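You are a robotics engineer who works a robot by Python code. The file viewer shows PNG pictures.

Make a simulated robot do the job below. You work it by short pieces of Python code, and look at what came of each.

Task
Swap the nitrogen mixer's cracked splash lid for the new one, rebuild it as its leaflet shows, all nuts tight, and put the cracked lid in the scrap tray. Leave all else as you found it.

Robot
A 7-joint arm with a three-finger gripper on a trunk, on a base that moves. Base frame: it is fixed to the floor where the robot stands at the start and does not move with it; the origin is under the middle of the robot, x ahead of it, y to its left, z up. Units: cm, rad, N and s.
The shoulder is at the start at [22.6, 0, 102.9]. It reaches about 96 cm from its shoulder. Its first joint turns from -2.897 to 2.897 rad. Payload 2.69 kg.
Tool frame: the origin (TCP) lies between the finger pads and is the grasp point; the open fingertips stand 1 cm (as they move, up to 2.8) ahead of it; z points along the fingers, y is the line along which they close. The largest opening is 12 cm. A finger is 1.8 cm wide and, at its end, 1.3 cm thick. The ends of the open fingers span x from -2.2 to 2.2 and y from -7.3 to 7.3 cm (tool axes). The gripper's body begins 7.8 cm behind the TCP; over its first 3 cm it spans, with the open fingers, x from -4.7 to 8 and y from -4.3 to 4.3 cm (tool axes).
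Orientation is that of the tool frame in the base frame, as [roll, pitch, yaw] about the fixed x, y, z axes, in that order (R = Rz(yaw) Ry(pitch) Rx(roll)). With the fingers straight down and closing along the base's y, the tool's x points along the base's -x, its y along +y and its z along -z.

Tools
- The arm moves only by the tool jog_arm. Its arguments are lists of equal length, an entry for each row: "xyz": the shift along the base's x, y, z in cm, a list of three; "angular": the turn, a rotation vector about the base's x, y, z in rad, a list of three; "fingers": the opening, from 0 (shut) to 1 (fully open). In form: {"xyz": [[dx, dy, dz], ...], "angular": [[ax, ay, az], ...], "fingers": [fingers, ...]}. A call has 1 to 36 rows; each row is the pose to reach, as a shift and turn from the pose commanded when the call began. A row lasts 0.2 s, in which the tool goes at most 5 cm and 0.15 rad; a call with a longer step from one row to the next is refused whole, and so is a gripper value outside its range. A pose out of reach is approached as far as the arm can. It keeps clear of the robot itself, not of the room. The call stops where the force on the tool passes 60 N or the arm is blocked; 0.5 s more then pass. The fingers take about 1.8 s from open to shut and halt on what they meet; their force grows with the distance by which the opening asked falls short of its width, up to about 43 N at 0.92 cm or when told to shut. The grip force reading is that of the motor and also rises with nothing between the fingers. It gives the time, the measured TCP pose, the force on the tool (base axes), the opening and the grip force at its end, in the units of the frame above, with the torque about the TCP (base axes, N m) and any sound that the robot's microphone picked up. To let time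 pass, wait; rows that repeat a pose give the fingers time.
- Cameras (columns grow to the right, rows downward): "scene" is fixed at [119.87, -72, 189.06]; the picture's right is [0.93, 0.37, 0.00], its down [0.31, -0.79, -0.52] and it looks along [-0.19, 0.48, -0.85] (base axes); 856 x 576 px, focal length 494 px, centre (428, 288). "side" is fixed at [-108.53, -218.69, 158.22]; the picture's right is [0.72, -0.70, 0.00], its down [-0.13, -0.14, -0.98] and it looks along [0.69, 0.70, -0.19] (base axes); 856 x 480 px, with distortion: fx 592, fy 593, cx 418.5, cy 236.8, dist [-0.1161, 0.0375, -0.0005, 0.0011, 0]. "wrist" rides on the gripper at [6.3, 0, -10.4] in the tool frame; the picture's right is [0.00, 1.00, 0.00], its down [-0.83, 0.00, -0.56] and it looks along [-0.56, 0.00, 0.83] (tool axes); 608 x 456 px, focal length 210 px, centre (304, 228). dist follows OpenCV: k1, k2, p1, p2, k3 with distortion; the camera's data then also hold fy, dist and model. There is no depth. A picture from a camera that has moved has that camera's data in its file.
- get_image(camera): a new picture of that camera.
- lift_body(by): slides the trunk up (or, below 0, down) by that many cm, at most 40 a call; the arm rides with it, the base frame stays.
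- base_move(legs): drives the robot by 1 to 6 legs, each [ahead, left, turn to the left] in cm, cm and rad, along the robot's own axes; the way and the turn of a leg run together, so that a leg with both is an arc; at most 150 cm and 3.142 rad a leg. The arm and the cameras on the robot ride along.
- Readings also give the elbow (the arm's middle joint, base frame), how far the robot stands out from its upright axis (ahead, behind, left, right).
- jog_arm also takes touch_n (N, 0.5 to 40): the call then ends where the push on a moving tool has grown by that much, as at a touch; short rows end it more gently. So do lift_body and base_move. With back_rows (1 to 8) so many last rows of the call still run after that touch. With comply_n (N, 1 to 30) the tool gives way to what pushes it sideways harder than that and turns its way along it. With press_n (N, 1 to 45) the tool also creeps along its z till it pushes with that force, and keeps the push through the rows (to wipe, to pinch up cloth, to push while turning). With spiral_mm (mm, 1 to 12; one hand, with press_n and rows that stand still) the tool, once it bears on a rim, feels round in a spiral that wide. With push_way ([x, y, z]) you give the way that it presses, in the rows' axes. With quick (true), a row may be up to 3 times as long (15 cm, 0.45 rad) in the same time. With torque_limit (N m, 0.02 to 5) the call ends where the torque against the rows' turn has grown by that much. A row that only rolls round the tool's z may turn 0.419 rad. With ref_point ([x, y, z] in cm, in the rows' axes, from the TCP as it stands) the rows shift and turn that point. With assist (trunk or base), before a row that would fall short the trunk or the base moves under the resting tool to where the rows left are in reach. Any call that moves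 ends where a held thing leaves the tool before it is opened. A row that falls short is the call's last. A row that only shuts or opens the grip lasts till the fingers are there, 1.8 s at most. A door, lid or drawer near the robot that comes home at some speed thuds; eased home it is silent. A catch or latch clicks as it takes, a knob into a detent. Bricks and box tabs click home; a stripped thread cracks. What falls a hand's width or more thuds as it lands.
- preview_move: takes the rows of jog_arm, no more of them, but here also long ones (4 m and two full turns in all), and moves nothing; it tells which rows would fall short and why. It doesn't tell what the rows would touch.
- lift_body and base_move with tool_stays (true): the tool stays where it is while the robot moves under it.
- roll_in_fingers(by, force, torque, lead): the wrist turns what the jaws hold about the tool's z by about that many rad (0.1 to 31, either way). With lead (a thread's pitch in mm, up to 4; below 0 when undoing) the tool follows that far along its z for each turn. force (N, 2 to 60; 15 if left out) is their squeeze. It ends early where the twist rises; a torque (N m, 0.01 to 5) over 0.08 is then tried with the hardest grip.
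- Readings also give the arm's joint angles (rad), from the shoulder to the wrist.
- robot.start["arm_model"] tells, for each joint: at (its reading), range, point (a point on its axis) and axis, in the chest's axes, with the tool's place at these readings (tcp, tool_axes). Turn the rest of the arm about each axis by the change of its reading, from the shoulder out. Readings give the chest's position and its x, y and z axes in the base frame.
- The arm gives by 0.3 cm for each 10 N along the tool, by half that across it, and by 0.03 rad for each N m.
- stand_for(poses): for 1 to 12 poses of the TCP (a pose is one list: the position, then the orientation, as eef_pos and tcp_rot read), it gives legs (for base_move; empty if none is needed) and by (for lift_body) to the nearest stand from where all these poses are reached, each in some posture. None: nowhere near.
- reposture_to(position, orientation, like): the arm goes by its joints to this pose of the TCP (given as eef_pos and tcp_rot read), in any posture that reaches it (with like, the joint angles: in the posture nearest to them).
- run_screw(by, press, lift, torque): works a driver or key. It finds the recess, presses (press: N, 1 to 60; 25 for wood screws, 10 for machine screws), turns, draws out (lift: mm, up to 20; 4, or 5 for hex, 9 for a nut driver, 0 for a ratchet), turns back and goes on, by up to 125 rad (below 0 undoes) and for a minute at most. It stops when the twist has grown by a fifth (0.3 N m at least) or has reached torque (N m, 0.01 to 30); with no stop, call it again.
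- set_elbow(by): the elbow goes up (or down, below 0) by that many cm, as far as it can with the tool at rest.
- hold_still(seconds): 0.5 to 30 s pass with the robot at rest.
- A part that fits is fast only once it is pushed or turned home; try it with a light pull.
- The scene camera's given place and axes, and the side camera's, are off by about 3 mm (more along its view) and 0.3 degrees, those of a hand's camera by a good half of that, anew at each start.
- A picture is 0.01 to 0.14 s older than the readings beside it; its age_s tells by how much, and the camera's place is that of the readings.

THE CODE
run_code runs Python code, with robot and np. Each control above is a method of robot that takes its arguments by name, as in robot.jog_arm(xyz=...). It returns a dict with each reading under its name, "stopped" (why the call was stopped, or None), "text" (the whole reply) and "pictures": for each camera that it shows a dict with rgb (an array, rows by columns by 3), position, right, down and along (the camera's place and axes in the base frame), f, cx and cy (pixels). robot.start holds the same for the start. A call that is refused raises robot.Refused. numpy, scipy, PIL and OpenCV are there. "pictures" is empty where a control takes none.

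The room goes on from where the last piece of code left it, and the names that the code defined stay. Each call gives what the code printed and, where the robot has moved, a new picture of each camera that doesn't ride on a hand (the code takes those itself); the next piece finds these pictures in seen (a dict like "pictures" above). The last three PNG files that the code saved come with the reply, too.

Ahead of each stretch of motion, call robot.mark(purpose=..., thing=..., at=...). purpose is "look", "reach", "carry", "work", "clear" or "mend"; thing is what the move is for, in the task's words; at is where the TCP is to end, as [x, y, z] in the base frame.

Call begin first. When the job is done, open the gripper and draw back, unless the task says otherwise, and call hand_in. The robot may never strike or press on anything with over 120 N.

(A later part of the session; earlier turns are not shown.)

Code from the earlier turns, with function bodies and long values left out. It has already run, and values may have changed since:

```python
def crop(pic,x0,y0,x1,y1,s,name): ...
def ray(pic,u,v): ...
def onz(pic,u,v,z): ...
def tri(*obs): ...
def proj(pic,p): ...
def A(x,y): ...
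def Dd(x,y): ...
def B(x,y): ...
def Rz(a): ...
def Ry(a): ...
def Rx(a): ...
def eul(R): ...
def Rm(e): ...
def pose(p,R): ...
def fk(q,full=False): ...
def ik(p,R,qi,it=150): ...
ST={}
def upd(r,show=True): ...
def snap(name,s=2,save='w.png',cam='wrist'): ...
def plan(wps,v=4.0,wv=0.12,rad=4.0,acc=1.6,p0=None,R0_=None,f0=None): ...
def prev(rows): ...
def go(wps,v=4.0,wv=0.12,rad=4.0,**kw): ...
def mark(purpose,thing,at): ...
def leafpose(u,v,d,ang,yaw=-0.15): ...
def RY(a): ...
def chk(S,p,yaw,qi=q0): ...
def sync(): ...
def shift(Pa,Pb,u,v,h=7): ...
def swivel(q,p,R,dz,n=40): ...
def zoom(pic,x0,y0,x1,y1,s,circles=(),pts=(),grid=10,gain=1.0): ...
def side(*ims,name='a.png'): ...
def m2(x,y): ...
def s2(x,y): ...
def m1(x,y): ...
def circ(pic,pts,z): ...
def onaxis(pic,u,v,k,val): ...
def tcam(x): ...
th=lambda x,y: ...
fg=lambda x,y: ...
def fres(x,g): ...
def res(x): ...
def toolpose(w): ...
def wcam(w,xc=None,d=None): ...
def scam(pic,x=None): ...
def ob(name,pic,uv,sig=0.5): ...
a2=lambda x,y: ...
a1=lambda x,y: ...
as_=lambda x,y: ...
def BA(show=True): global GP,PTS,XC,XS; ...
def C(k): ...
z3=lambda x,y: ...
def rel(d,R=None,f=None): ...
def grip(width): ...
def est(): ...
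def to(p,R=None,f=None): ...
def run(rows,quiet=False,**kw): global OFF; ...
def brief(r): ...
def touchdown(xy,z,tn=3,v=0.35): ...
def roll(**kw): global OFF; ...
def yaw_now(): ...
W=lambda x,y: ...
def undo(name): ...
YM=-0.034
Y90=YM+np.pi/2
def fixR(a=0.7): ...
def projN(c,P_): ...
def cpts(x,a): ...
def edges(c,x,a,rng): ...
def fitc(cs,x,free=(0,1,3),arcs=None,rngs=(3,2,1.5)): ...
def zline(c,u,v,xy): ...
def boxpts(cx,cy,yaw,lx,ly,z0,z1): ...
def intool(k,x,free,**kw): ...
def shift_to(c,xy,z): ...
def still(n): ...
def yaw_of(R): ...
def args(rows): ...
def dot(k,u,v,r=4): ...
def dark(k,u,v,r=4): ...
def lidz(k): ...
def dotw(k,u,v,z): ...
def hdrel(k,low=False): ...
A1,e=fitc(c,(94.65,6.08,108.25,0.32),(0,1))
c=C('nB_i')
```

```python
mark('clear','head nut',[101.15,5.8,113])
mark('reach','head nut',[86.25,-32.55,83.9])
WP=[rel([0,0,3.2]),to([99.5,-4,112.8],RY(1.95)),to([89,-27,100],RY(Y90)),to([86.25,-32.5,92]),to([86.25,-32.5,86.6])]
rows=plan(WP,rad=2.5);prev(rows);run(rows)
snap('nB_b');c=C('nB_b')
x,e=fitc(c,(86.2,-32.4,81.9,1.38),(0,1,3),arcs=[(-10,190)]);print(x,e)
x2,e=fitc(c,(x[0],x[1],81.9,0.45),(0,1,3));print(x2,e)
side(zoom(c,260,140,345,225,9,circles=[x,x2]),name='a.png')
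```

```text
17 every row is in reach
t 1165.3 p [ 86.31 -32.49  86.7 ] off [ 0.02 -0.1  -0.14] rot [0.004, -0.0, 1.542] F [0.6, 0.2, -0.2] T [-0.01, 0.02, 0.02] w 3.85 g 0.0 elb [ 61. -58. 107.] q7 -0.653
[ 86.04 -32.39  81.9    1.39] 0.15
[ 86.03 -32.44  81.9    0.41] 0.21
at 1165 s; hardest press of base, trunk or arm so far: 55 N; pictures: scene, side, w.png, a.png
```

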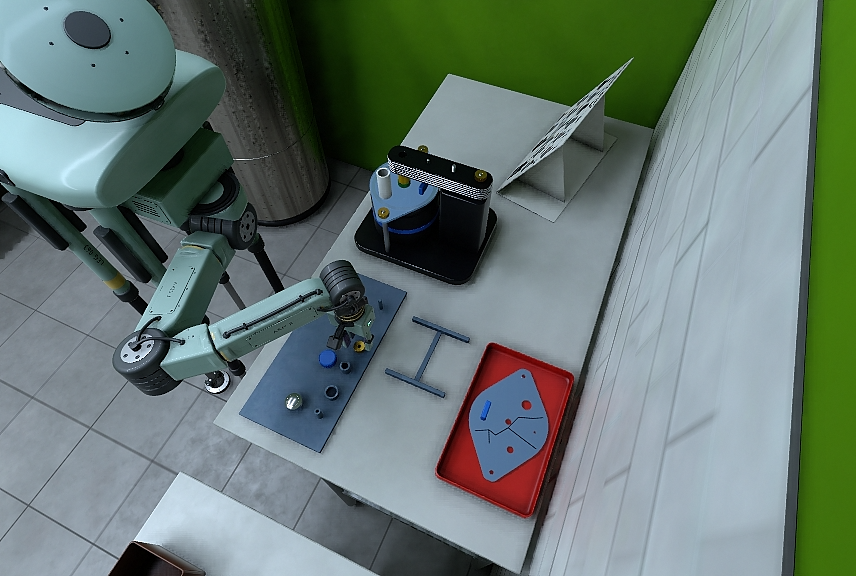

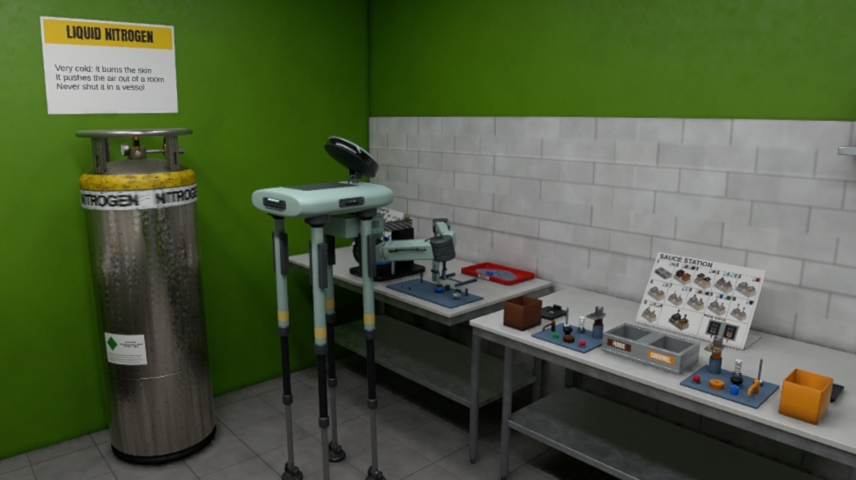

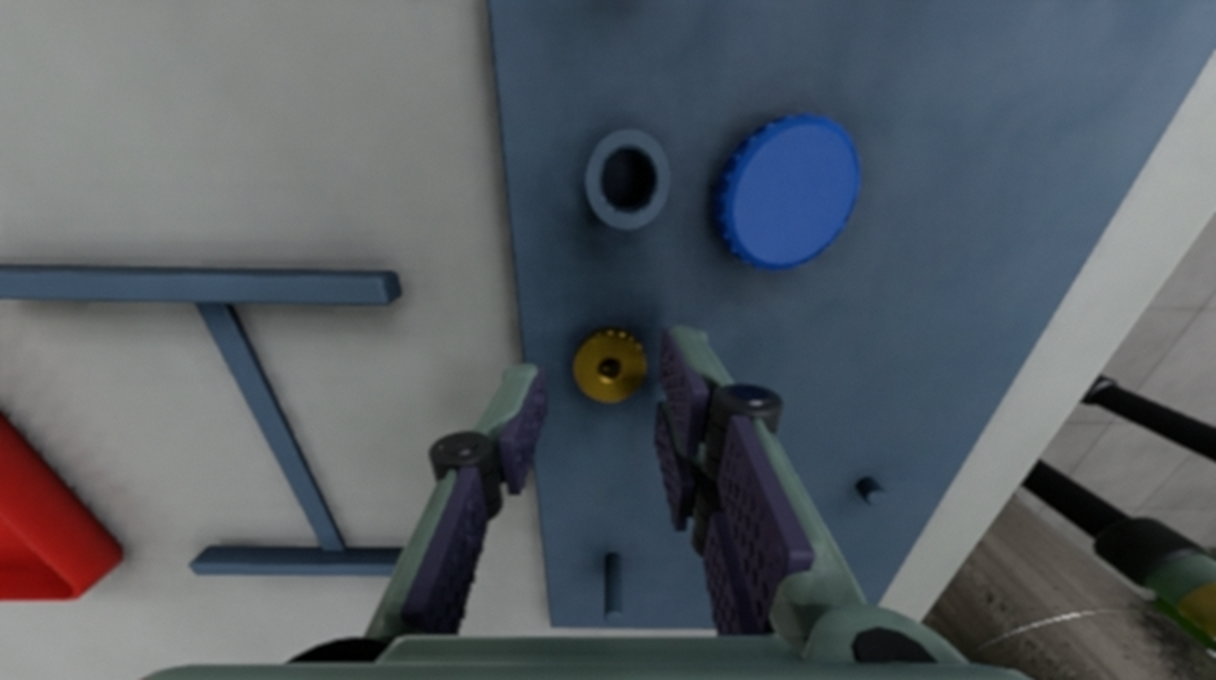

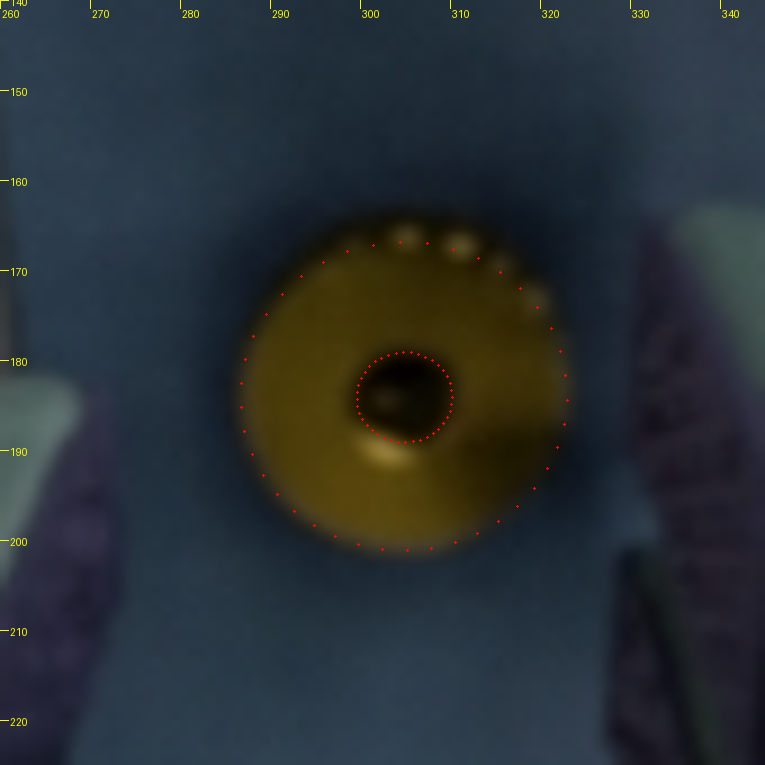

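```python
go([(shift_to(c,(86.05,-32.56),83.85),None,None)],v=1.0,touch_n=5)
grip(1.85)
snap('nB_g')
mark('carry','head nut',[94.72,6.1,110.3])
WP=[rel([0,0,8]),to([90.5,-15,109],RY(Y90)),to([94.4,-2,113]),to([94.75,6.08,112.4])]
rows=plan(WP,rad=5);prev(rows);run(rows)
snap('nA_c');c=C('nA_c')
B1,e=fitc(c,(101.14,5.95,108.25,0.32),(0,1));print(B1,e)
B2,e=fitc(c,(101.14,5.95,108.05,1.38),(0,1),arcs=[(0,150)]);print(B2,e)
P1,e=fitc(c,(88.35,6.35,107.5,0.32),(0,1));print(P1,e)
print('pin from B view',fitc(C('nB_c'),(88.35,6.35,107.5,0.32),(0,1)),fitc(C('nB_e'),(88.35,6.35,107.5,0.32),(0,1)))
print(intool('nA_c',(0,0,-2.0,1.38),(0,1),arcs=[(45,135)]),intool('nA_c',(0,0,-3.2,1.38),(0,1),arcs=[(225,315)]))
side(zoom(c,190,120,410,240,7,circles=[B1,B2,P1,(94.69,6.17,108.25,0.32)]),name='a.png')
```

```text
t 1167.2 p [ 86.07 -32.51  83.79] off [ 0.03 -0.09 -0.15] rot [0.003, -0.002, 1.542] F [-1.1, -0.6, 0.4] T [0.01, 0.01, 0.01] w 3.85 g 0.0 elb [ 61. -59. 106.] q7 -0.648
t 1167.9 p [ 86.07 -32.5   83.78] off [ 0.04 -0.07 -0.16] rot [0.004, -0.0, 1.542] F [-0.9, 0.1, -0.7] T [0.01, 0.03, -0.01] w 2.53 g 26.3 elb [ 61. -59. 106.] q7 -0.648
    mean force: [0.43, -0.24, -0.01]
17 every row is in reach
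t 1171.8 p [ 94.73   5.97 112.45] off [ 0.03 -0.15 -0.13] rot [0.004, -0.0, 1.542] F [0.5, 0.8, 0.2] T [0.01, 0.01, 0.01] w 2.53 g 25.3 elb [ 81. -25. 122.] q7 -0.284
[101.19   5.87 108.25   0.32] 0.2
[101.21   5.93 108.05   1.38] 0.03
[ 88.4    6.38 107.5    0.32] 0.03
pin from B view (array([ 88.32,   6.28, 107.5 ,   0.32]), 0.01) (array([ 88.43,   6.37, 107.5 ,   0.32]), 0.32)
(array([-0.06,  0.23, -2.  ,  1.38]), 0.02) (array([ 0.36, -0.04, -3.2 ,  1.38]), 0.11)
at 1172 s; hardest press of base, trunk or arm so far: 55 N; pictures: scene, side, w.png, a.png
```

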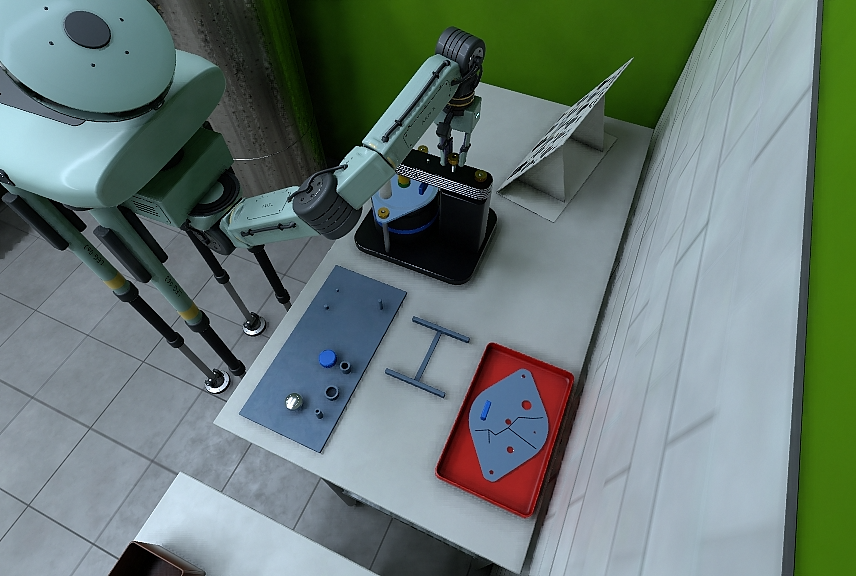

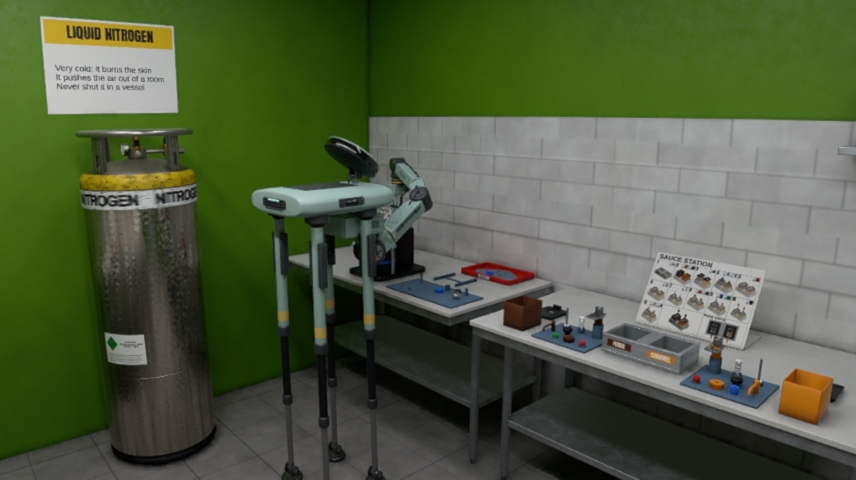

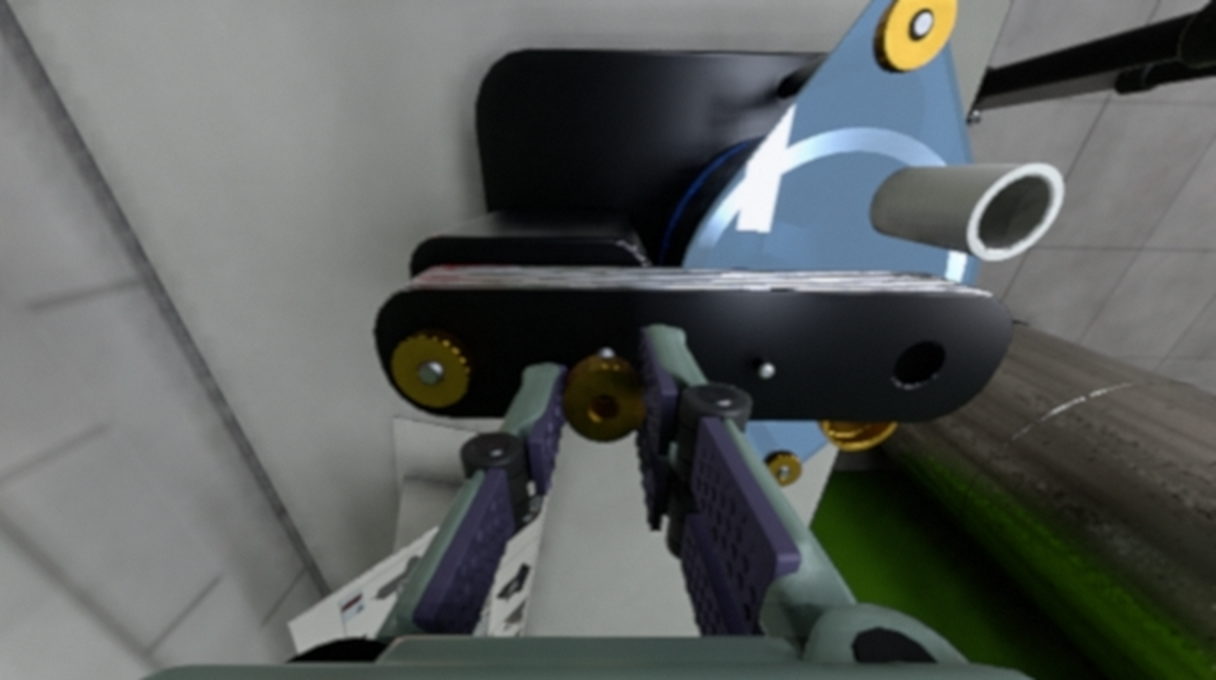

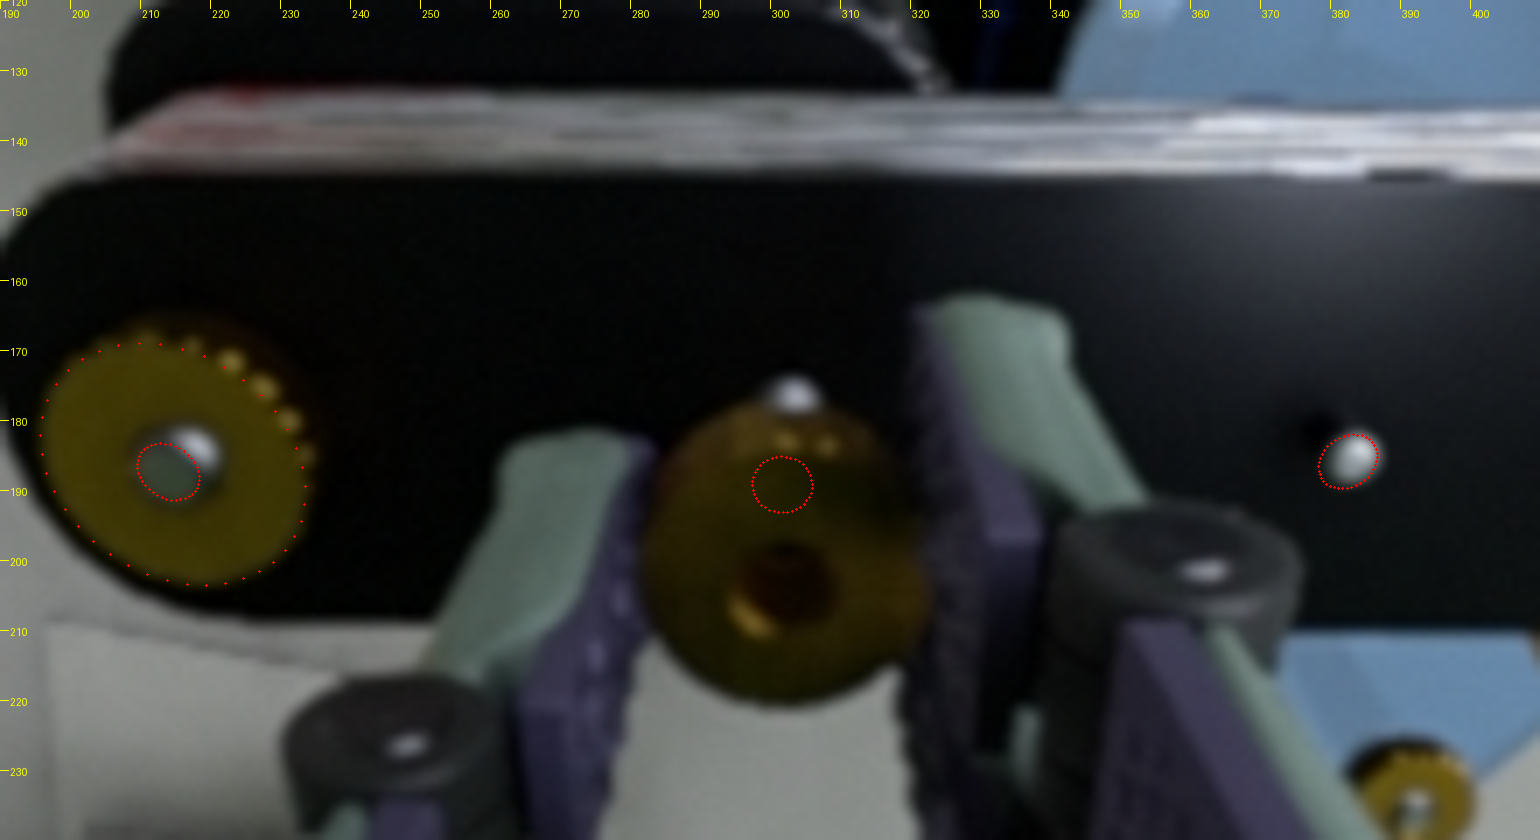

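```python
r=go([rel([0.08,0.01,-0.3]),rel([0.08,0.01,-2.7])],v=0.25,rad=0.1,touch_n=4)
mark('work','head nut',[94.72,6.05,109.8])
if ST['pm'][2]>110.9:
    r=run(still(3),press_n=6,spiral_mm=2)
snap('nA_e');c=C('nA_e')
side(zoom(c,265,150,340,235,8),name='a.png')
```

```text
t 1174.8 p [ 94.81   6.09 110.1 ] off [ 0.03 -0.15 -0.13] rot [0.004, -0.0, 1.543] F [-0.9, 1.2, 1.0] T [0.01, 0.05, 0.0] w 2.53 g 25.4 elb [ 82. -25. 121.] q7 -0.265
    stopped in row 13: the force on the tool changed by as much as was asked; the commanded pose now lies on the row's line, as far along as the tool got
at 1175 s; hardest press of base, trunk or arm so far: 55 N; pictures: scene, side, w.png, a.png
```

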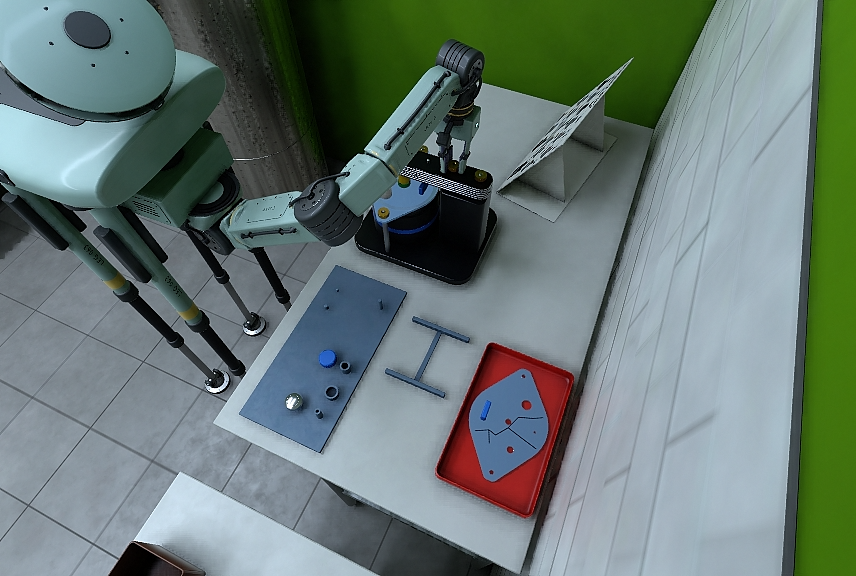

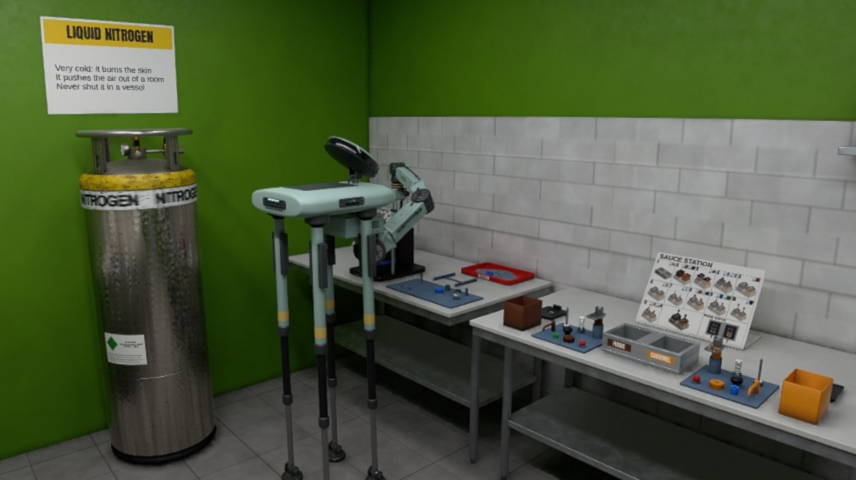

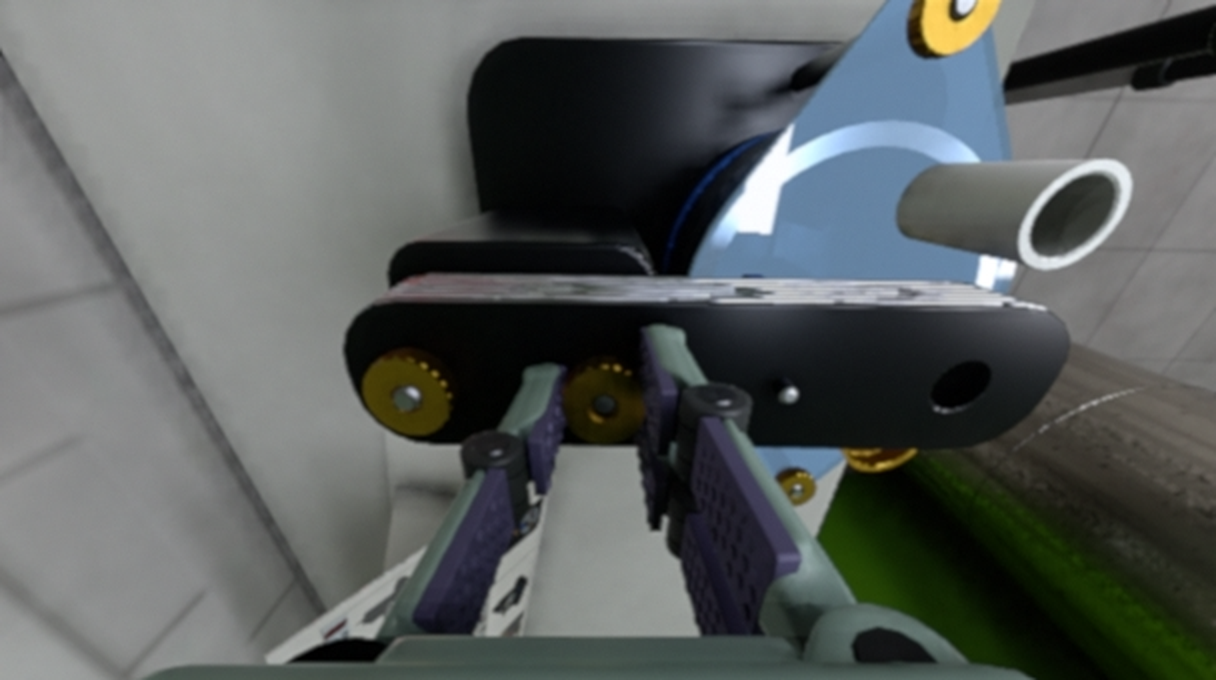

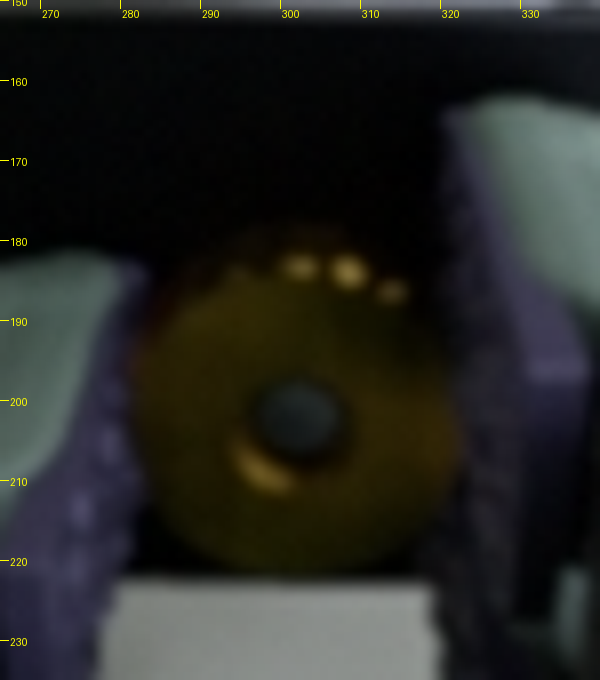

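```python
r=roll(by=31,force=20,lead=1.0,torque=0.6)
if 'stopped:' not in r['text'] and r['elbow'][2]>110:
    r=roll(by=15,force=20,lead=1.0,torque=0.6)
snap('nA_i');c=C('nA_i')
side(zoom(c,255,150,350,245,8),zoom(C('nA_0'),255,150,350,245,8),name='a.png')
```

```text
t 1242.4 p [ 94.61   6.   109.63] off [ 0.03 -0.15 -0.13] rot [-0.006, 0.01, -1.264] F [-0.1, -0.4, -0.2] T [0.02, -0.02, -0.01] w 3.8 g 0.1 elb [ 84. -24. 117.] q7 2.609
    mean force: [0.34, -0.13, 0.4]
    fingers rolled: 21.642
    strokes: 8
t 1274.3 p [ 94.66   5.86 109.52] off [ 0.03 -0.15 -0.13] rot [-0.0, 0.008, 1.322] F [0.8, -0.8, 0.3] T [-0.01, -0.01, -0.02] w 3.8 g 0.0 elb [ 84. -24. 117.] q7 0.026
    mean force: [0.0, -0.07, 0.01]
    fingers rolled: 4.276
    strokes: 4
    stopped: the twist at the wrist rose to the torque asked for
at 1274 s; hardest press of base, trunk or arm so far: 55 N; pictures: scene, side, w.png, a.png
```

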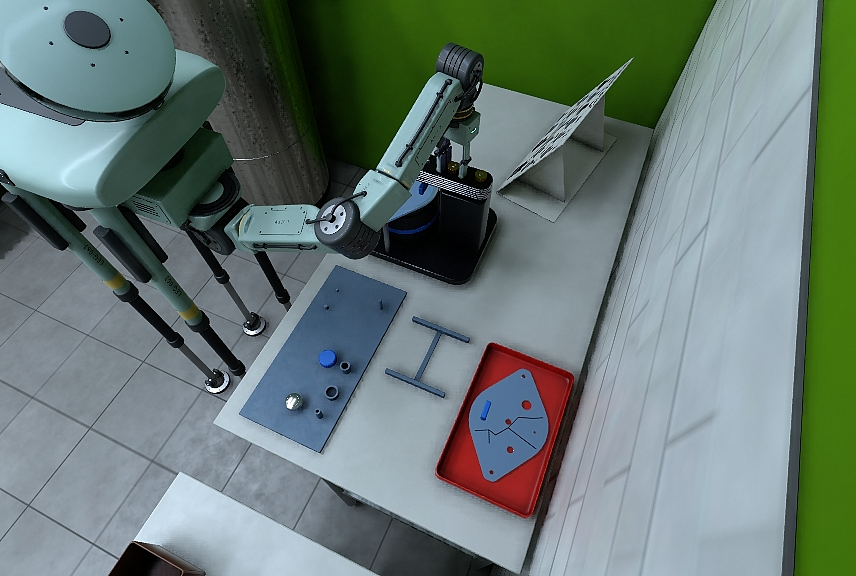

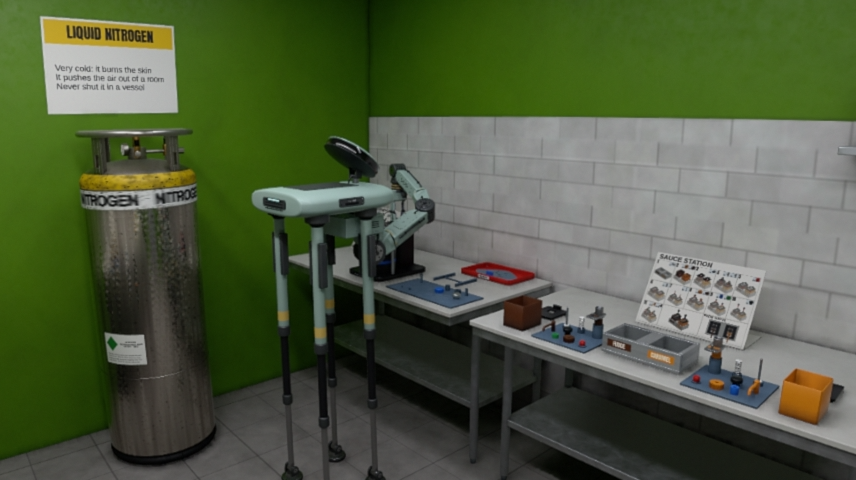

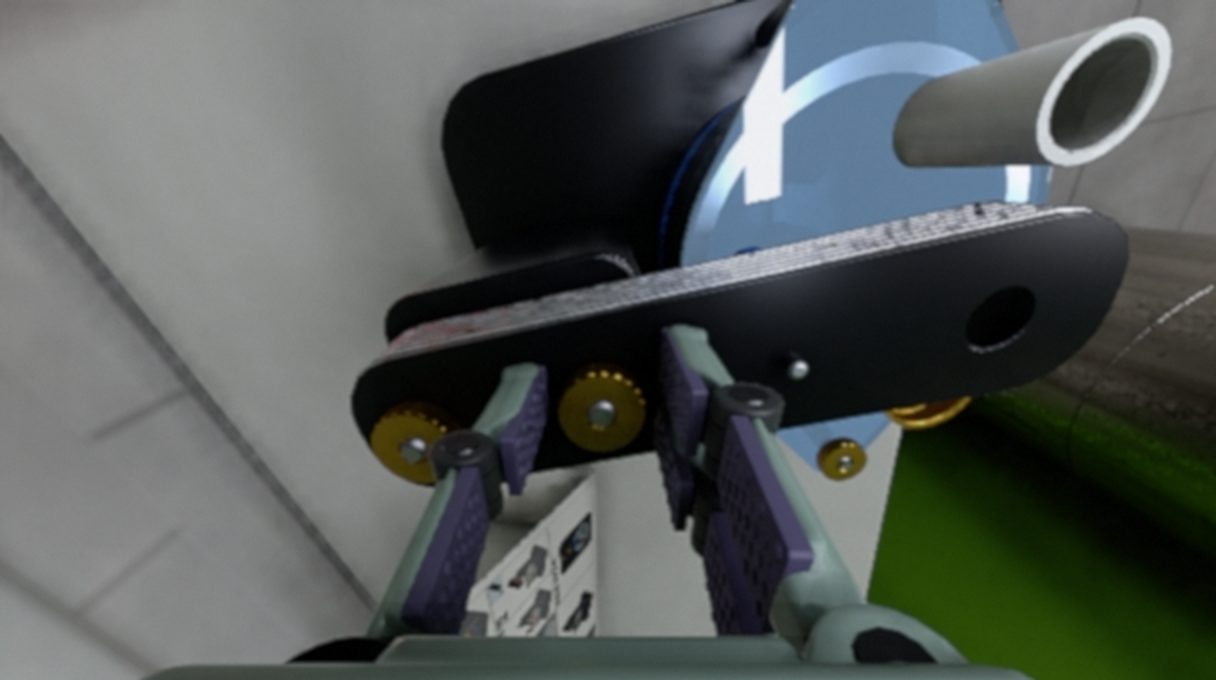

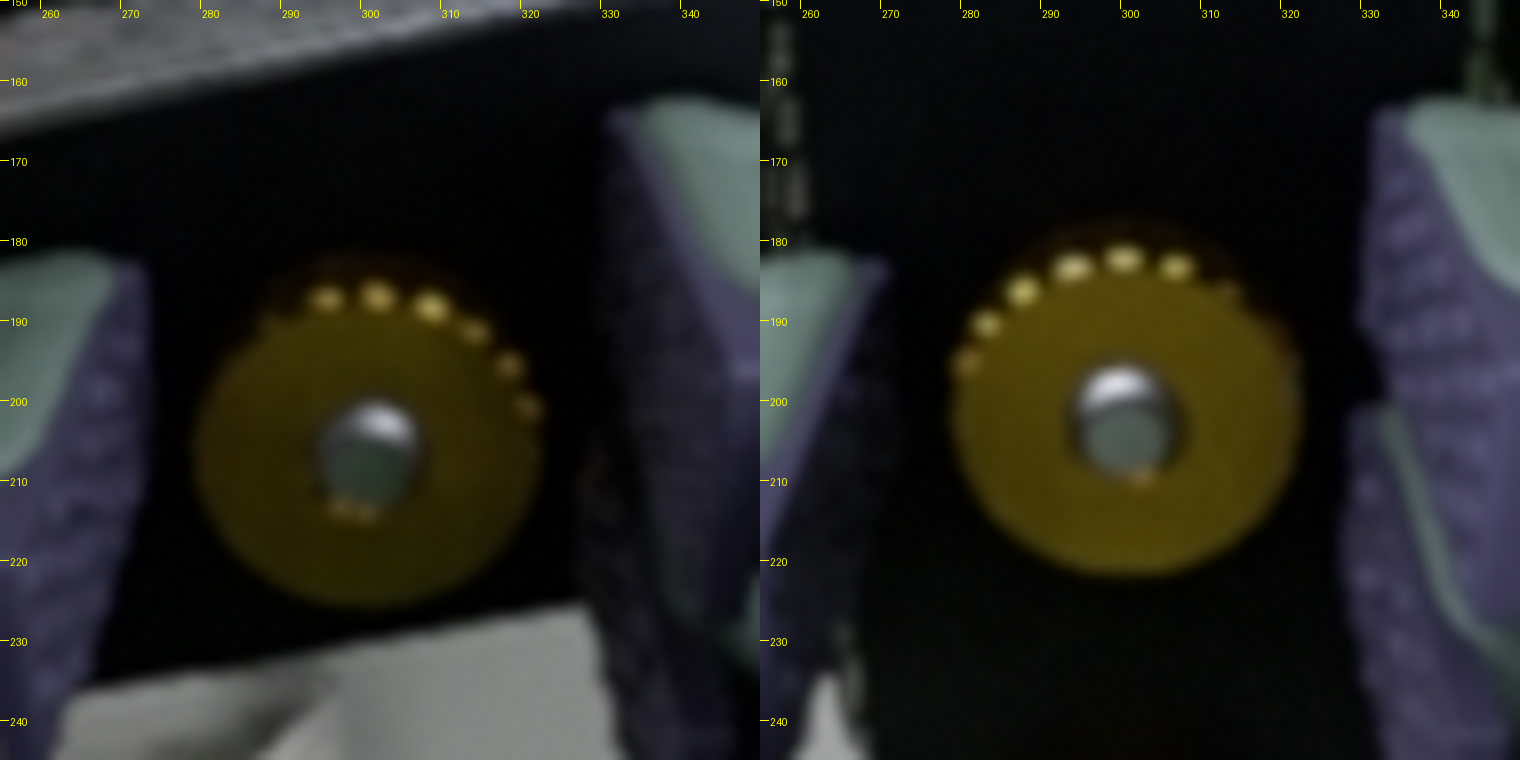

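```python
mark('clear','head nut',[94.7,5.9,113])
mark('reach','blue knob',[80.53,-38.0,83.95])
WP=[rel([0,0,3.4]),to([93,-4,112.7],RY(1.15)),to([83,-30,99],RY(0.25),5.2/12),to([80.53,-38,92],RY(YM)),to([80.53,-38.0,87.3])]
rows=plan(WP,rad=2.5);prev(rows);run(rows)
snap('kn_b');c=C('kn_b')
for k in('knob_a','knob_g','knob_up','knob_p','cap_g','cap_up','c3a','c3b'): print(k,C(k)['tcp'],round(yaw_of(C(k)['R']),3))
x,e=fitc(c,(80.53,-38.0,82.6,1.85),(0,1,3),arcs=[(-100,100)]);print(x,e)
side(zoom(c,255,130,350,245,5,circles=[x]),zoom(C('knob_g'),255,130,350,245,5),zoom(C('knob_up'),255,130,350,245,5),zoom(C('knob_p'),255,130,350,245,5),name='a.png')
side(zoom(C('knob_up'),0,0,608,330,2,grid=20),name='b.png')
```

```text
18 every row is in reach
t 1278.4 p [ 80.45 -37.93  87.13] off [-0.03 -0.1  -0.24] rot [0.004, -0.001, -0.035] F [0.7, -0.2, -0.2] T [-0.02, 0.0, 0.02] w 5.17 g 0.0 elb [ 52. -60. 107.] q7 0.777
knob_a [ 88.43   6.14 112.27] -0.034
knob_g [ 88.39   6.28 109.57] -0.036
knob_up [ 88.33   6.33 112.64] -0.035
knob_p [ 80.56 -37.96  83.8 ] -0.035
cap_g [ 81.81   6.5  109.38] -0.035
cap_up [ 81.77   6.52 112.33] -0.034
c3a [ 78.32 -50.32  89.51] -0.035
c3b [ 78.58 -50.2   84.76] -0.033
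[ 80.3  -37.95  82.6    1.96] 0.22
at 1278 s; hardest press of base, trunk or arm so far: 55 N; pictures: scene, side, w.png, a.png, b.png
```

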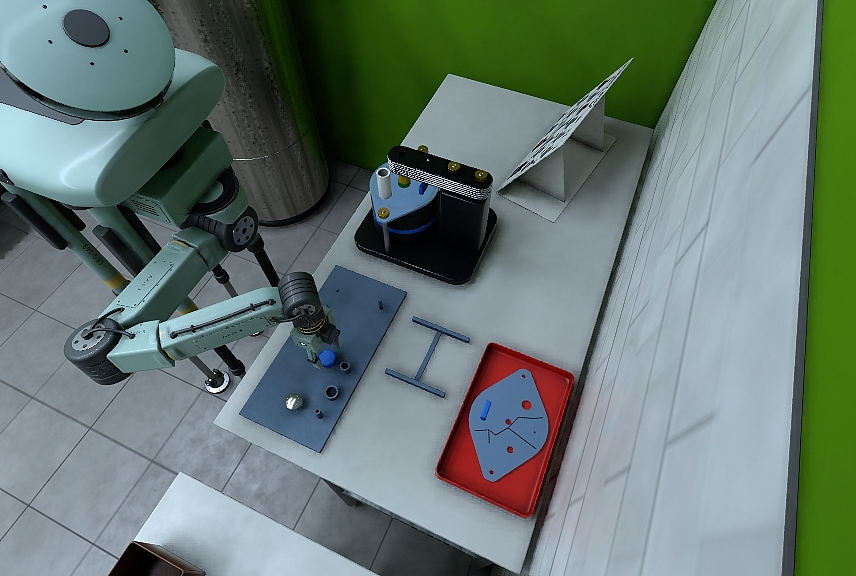

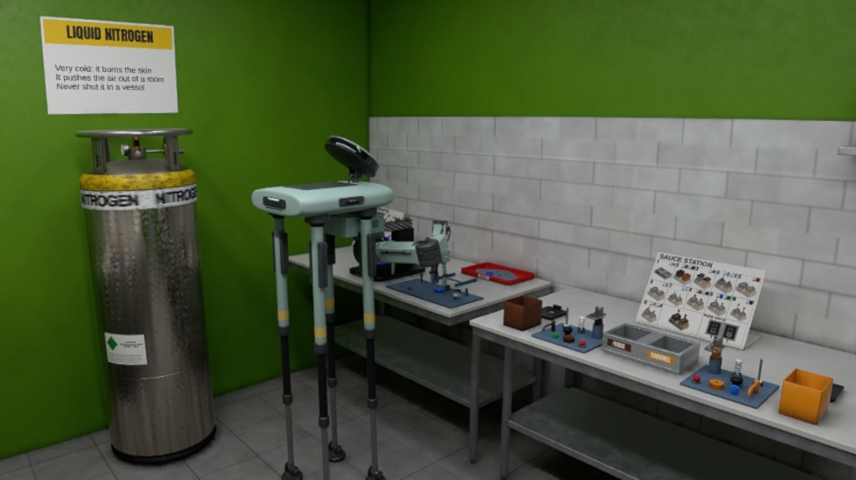

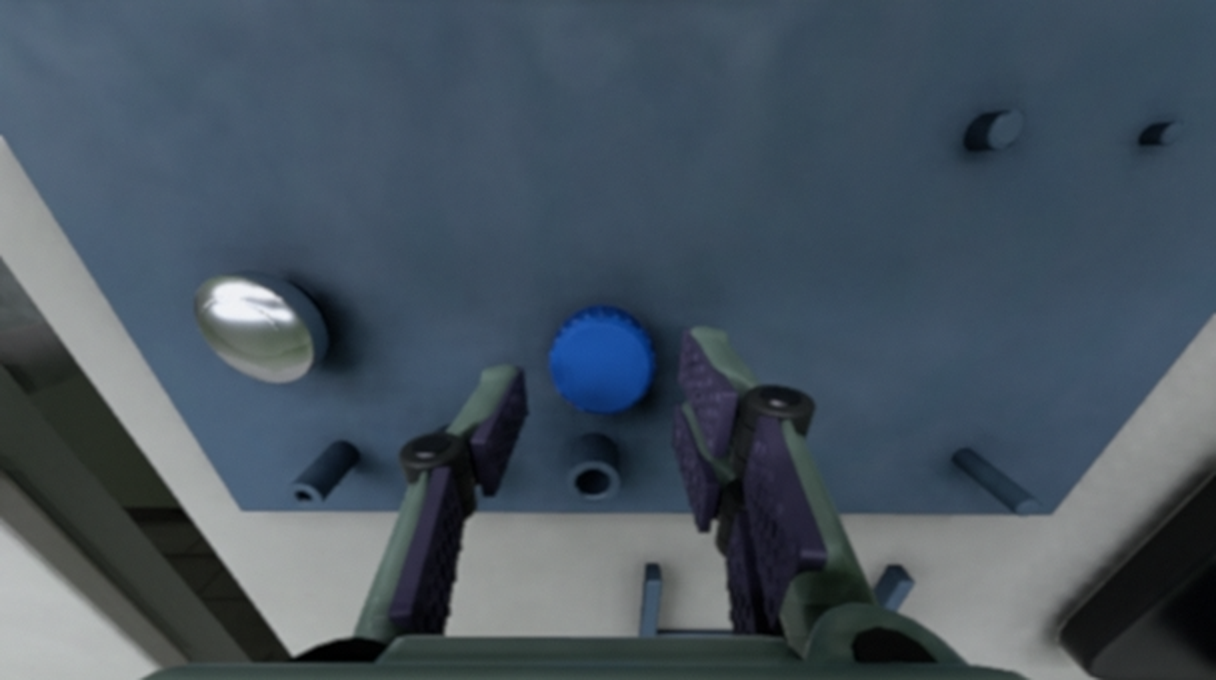

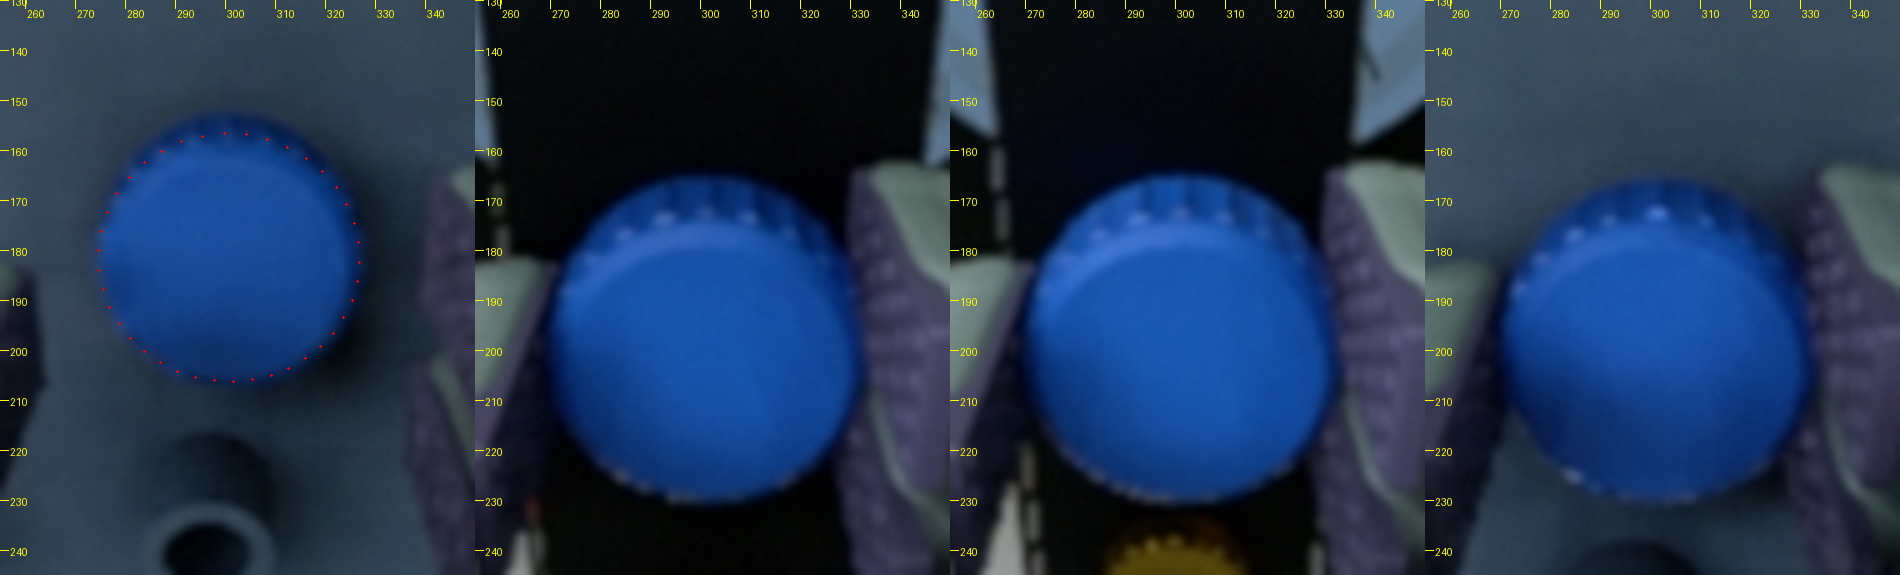

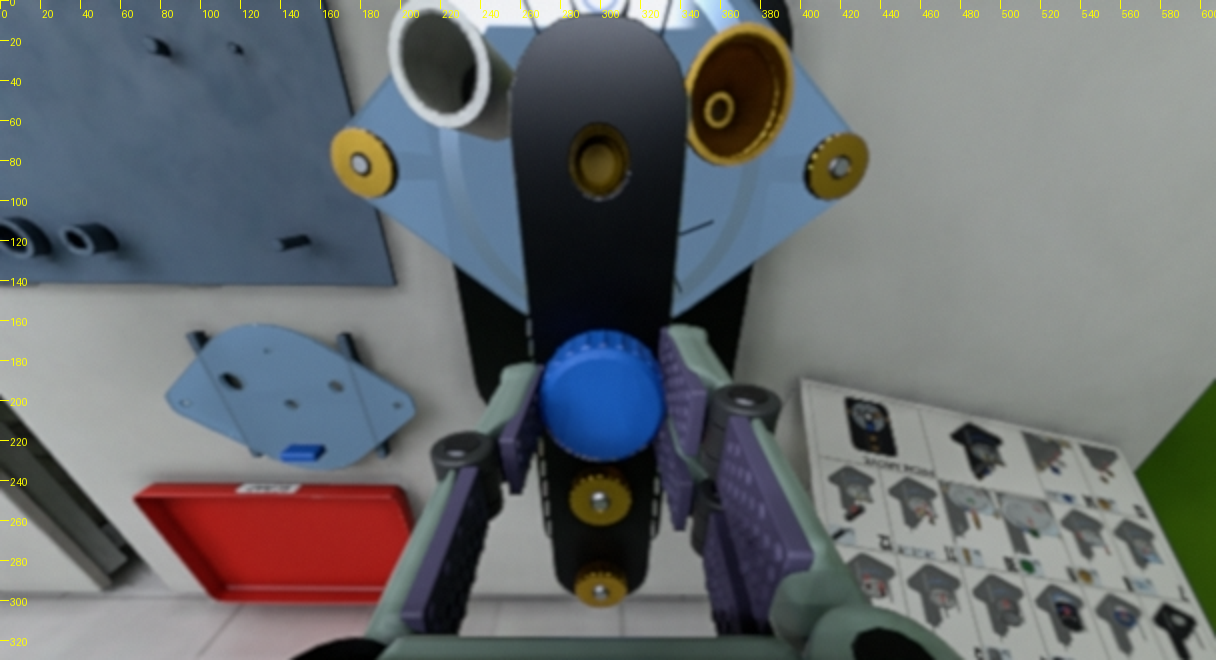

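```python
cp=C('knob_p')
xp,e=fitc(cp,(80.45,-37.96,82.6,1.96),(0,1),arcs=[(-50,50)]);xb,e=fitc(cp,(80.45,-37.96,80.7,1.98),(0,1),arcs=[(130,230)]);xc,e=fitc(c,(80.3,-37.96,82.6,1.96),(0,1),arcs=[(-50,50)]);xd,e=fitc(c,(80.3,-37.96,80.7,1.98),(0,1),arcs=[(130,230)])
print(xp,xb,xc,xd)
T=((xc-xp)[:2]+(xd-xb)[:2])/2+cp['tcp'][:2];print(T)
go([(shift_to(c,T,83.95),None,None)],v=1.0,touch_n=5)
grip(0)
snap('kn_g')
mark('carry','blue knob',[88.39,6.3,109.75])
WP=[rel([0,0,8]),to([85.5,-15,109],RY(YM)),to([88.2,-2,112.8]),to([88.39,6.3,112.2])]
rows=plan(WP,rad=5);prev(rows);run(rows)
snap('kn_c');c=C('kn_c')
def knrel(k):
    cc=C(k);t=cc['tcp'];zb=t[2]-(3.1 if k.startswith('knob') else 3.28)
    top=fitc(cc,(t[0]-0.1,t[1],zb+1.9,1.96),(0,1),arcs=[(-50,50)])[0][:2];bot=fitc(cc,(t[0]-0.1,t[1],zb,1.98),(0,1),arcs=[(130,230)])[0][:2]
    A=fitc(cc,(94.72,6.1,108.25,0.32),(0,1))[0][:2];H=fitc(cc,(81.8,6.55,106.7,1.15),(0,1))[0][:2]
    print(k,t,'top',top,'bot',bot,'A',A,'H',H,'knob-mid',(top+bot)/2-(A+H)/2,'bot-mid',bot-(A+H)/2)
for k in('knob_g','knob_up','kn_c'): knrel(k)
```

```text
[ 80.47 -37.9   82.6    1.96] [ 80.62 -37.92  80.7    1.98] [ 80.28 -37.92  82.6    1.96] [ 80.54 -37.94  80.7    1.98]
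[ 80.43 -37.99]
t 1280.2 p [ 80.6  -37.92  84.12] off [ 0.02 -0.07 -0.2 ] rot [0.004, -0.001, -0.035] F [-0.4, 0.6, 0.3] T [-0.01, 0.02, 0.02] w 5.17 g 0.0 elb [ 52. -60. 106.] q7 0.777
t 1281.1 p [ 80.6  -37.92  84.12] off [ 0.06 -0.05 -0.17] rot [0.004, -0.001, -0.035] F [-0.2, -0.2, 0.4] T [-0.01, 0.02, 0.0] w 3.92 g 41.1 elb [ 52. -60. 106.] q7 0.777
    mean force: [-0.26, 0.01, 0.23]
18 every row is in reach
t 1285.2 p [ 88.46   6.23 112.18] off [ 0.1  -0.1  -0.19] rot [0.004, -0.002, -0.037] F [-0.8, -0.2, -0.8] T [0.02, -0.01, -0.04] w 3.92 g 40.7 elb [ 82. -27. 121.] q7 1.501
knob_g [ 88.39   6.28 109.57] top [88.3   6.28] bot [88.39  6.31] A [94.8   6.11] H [81.75  6.53] knob-mid [ 0.07 -0.03] bot-mid [ 0.11 -0.01]
knob_up [ 88.33   6.33 112.64] top [88.25  6.37] bot [88.32  6.39] A [94.81  5.99] H [81.85  6.63] knob-mid [-0.04  0.07] bot-mid [-0.01  0.08]
kn_c [ 88.46   6.23 112.18] top [88.17  6.28] bot [88.3   6.27] A [94.71  6.07] H [81.74  6.59] knob-mid [ 0.01 -0.05] bot-mid [ 0.07 -0.06]
at 1285 s; hardest press of base, trunk or arm so far: 55 N; pictures: scene, side, w.png
```

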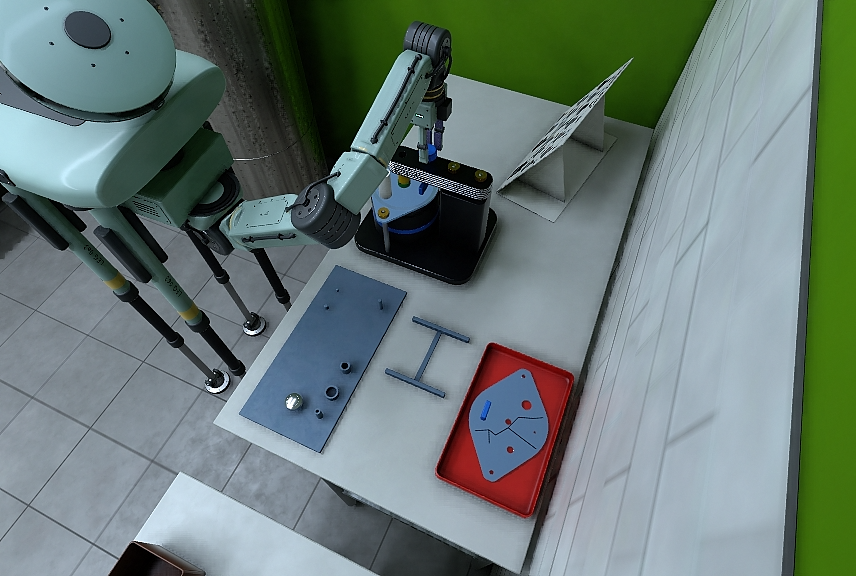

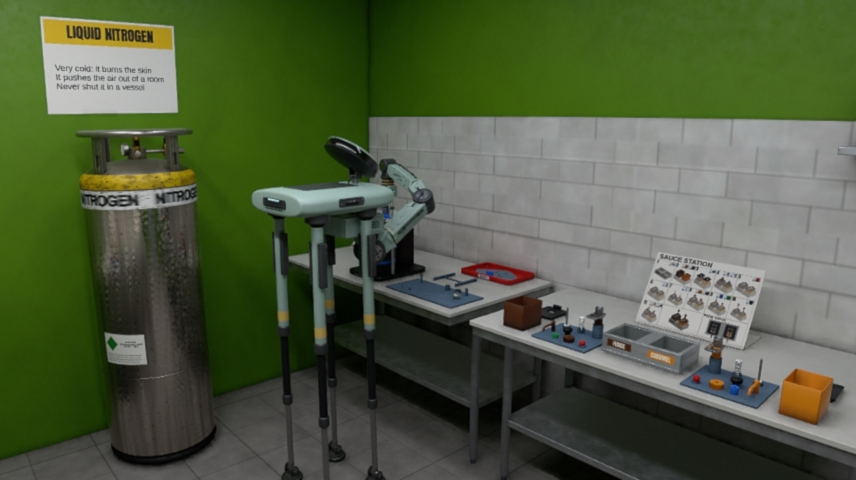

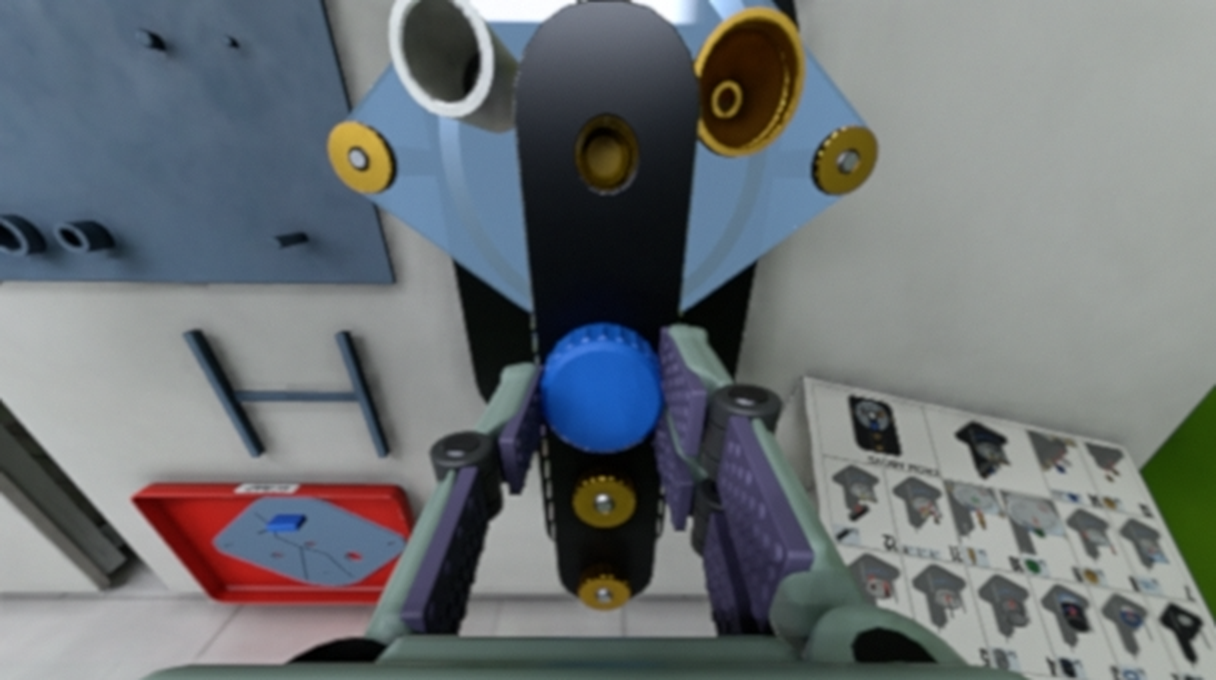

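```python
r=go([rel([-0.01,0.04,-0.3]),rel([-0.01,0.04,-2.6])],v=0.25,rad=0.1,touch_n=4)
snap('kn_d');knrel('kn_d')
```

```text
t 1288.2 p [ 88.47   6.22 109.89] off [ 0.1  -0.1  -0.19] rot [0.005, -0.0, -0.036] F [-0.2, 0.5, -1.1] T [0.04, -0.01, 0.02] w 3.92 g 40.7 elb [ 82. -27. 120.] q7 1.522
    heard: snap
    stopped in row 13: the force on the tool changed by as much as was asked; the commanded pose now lies on the row's line, as far along as the tool got
kn_d [ 88.47   6.22 109.89] top [88.16  6.26] bot [88.3   6.27] A [94.64  5.96] H [81.75  6.68] knob-mid [ 0.03 -0.05] bot-mid [ 0.1  -0.05]
at 1288 s; hardest press of base, trunk or arm so far: 55 N; pictures: scene, side, w.png
```

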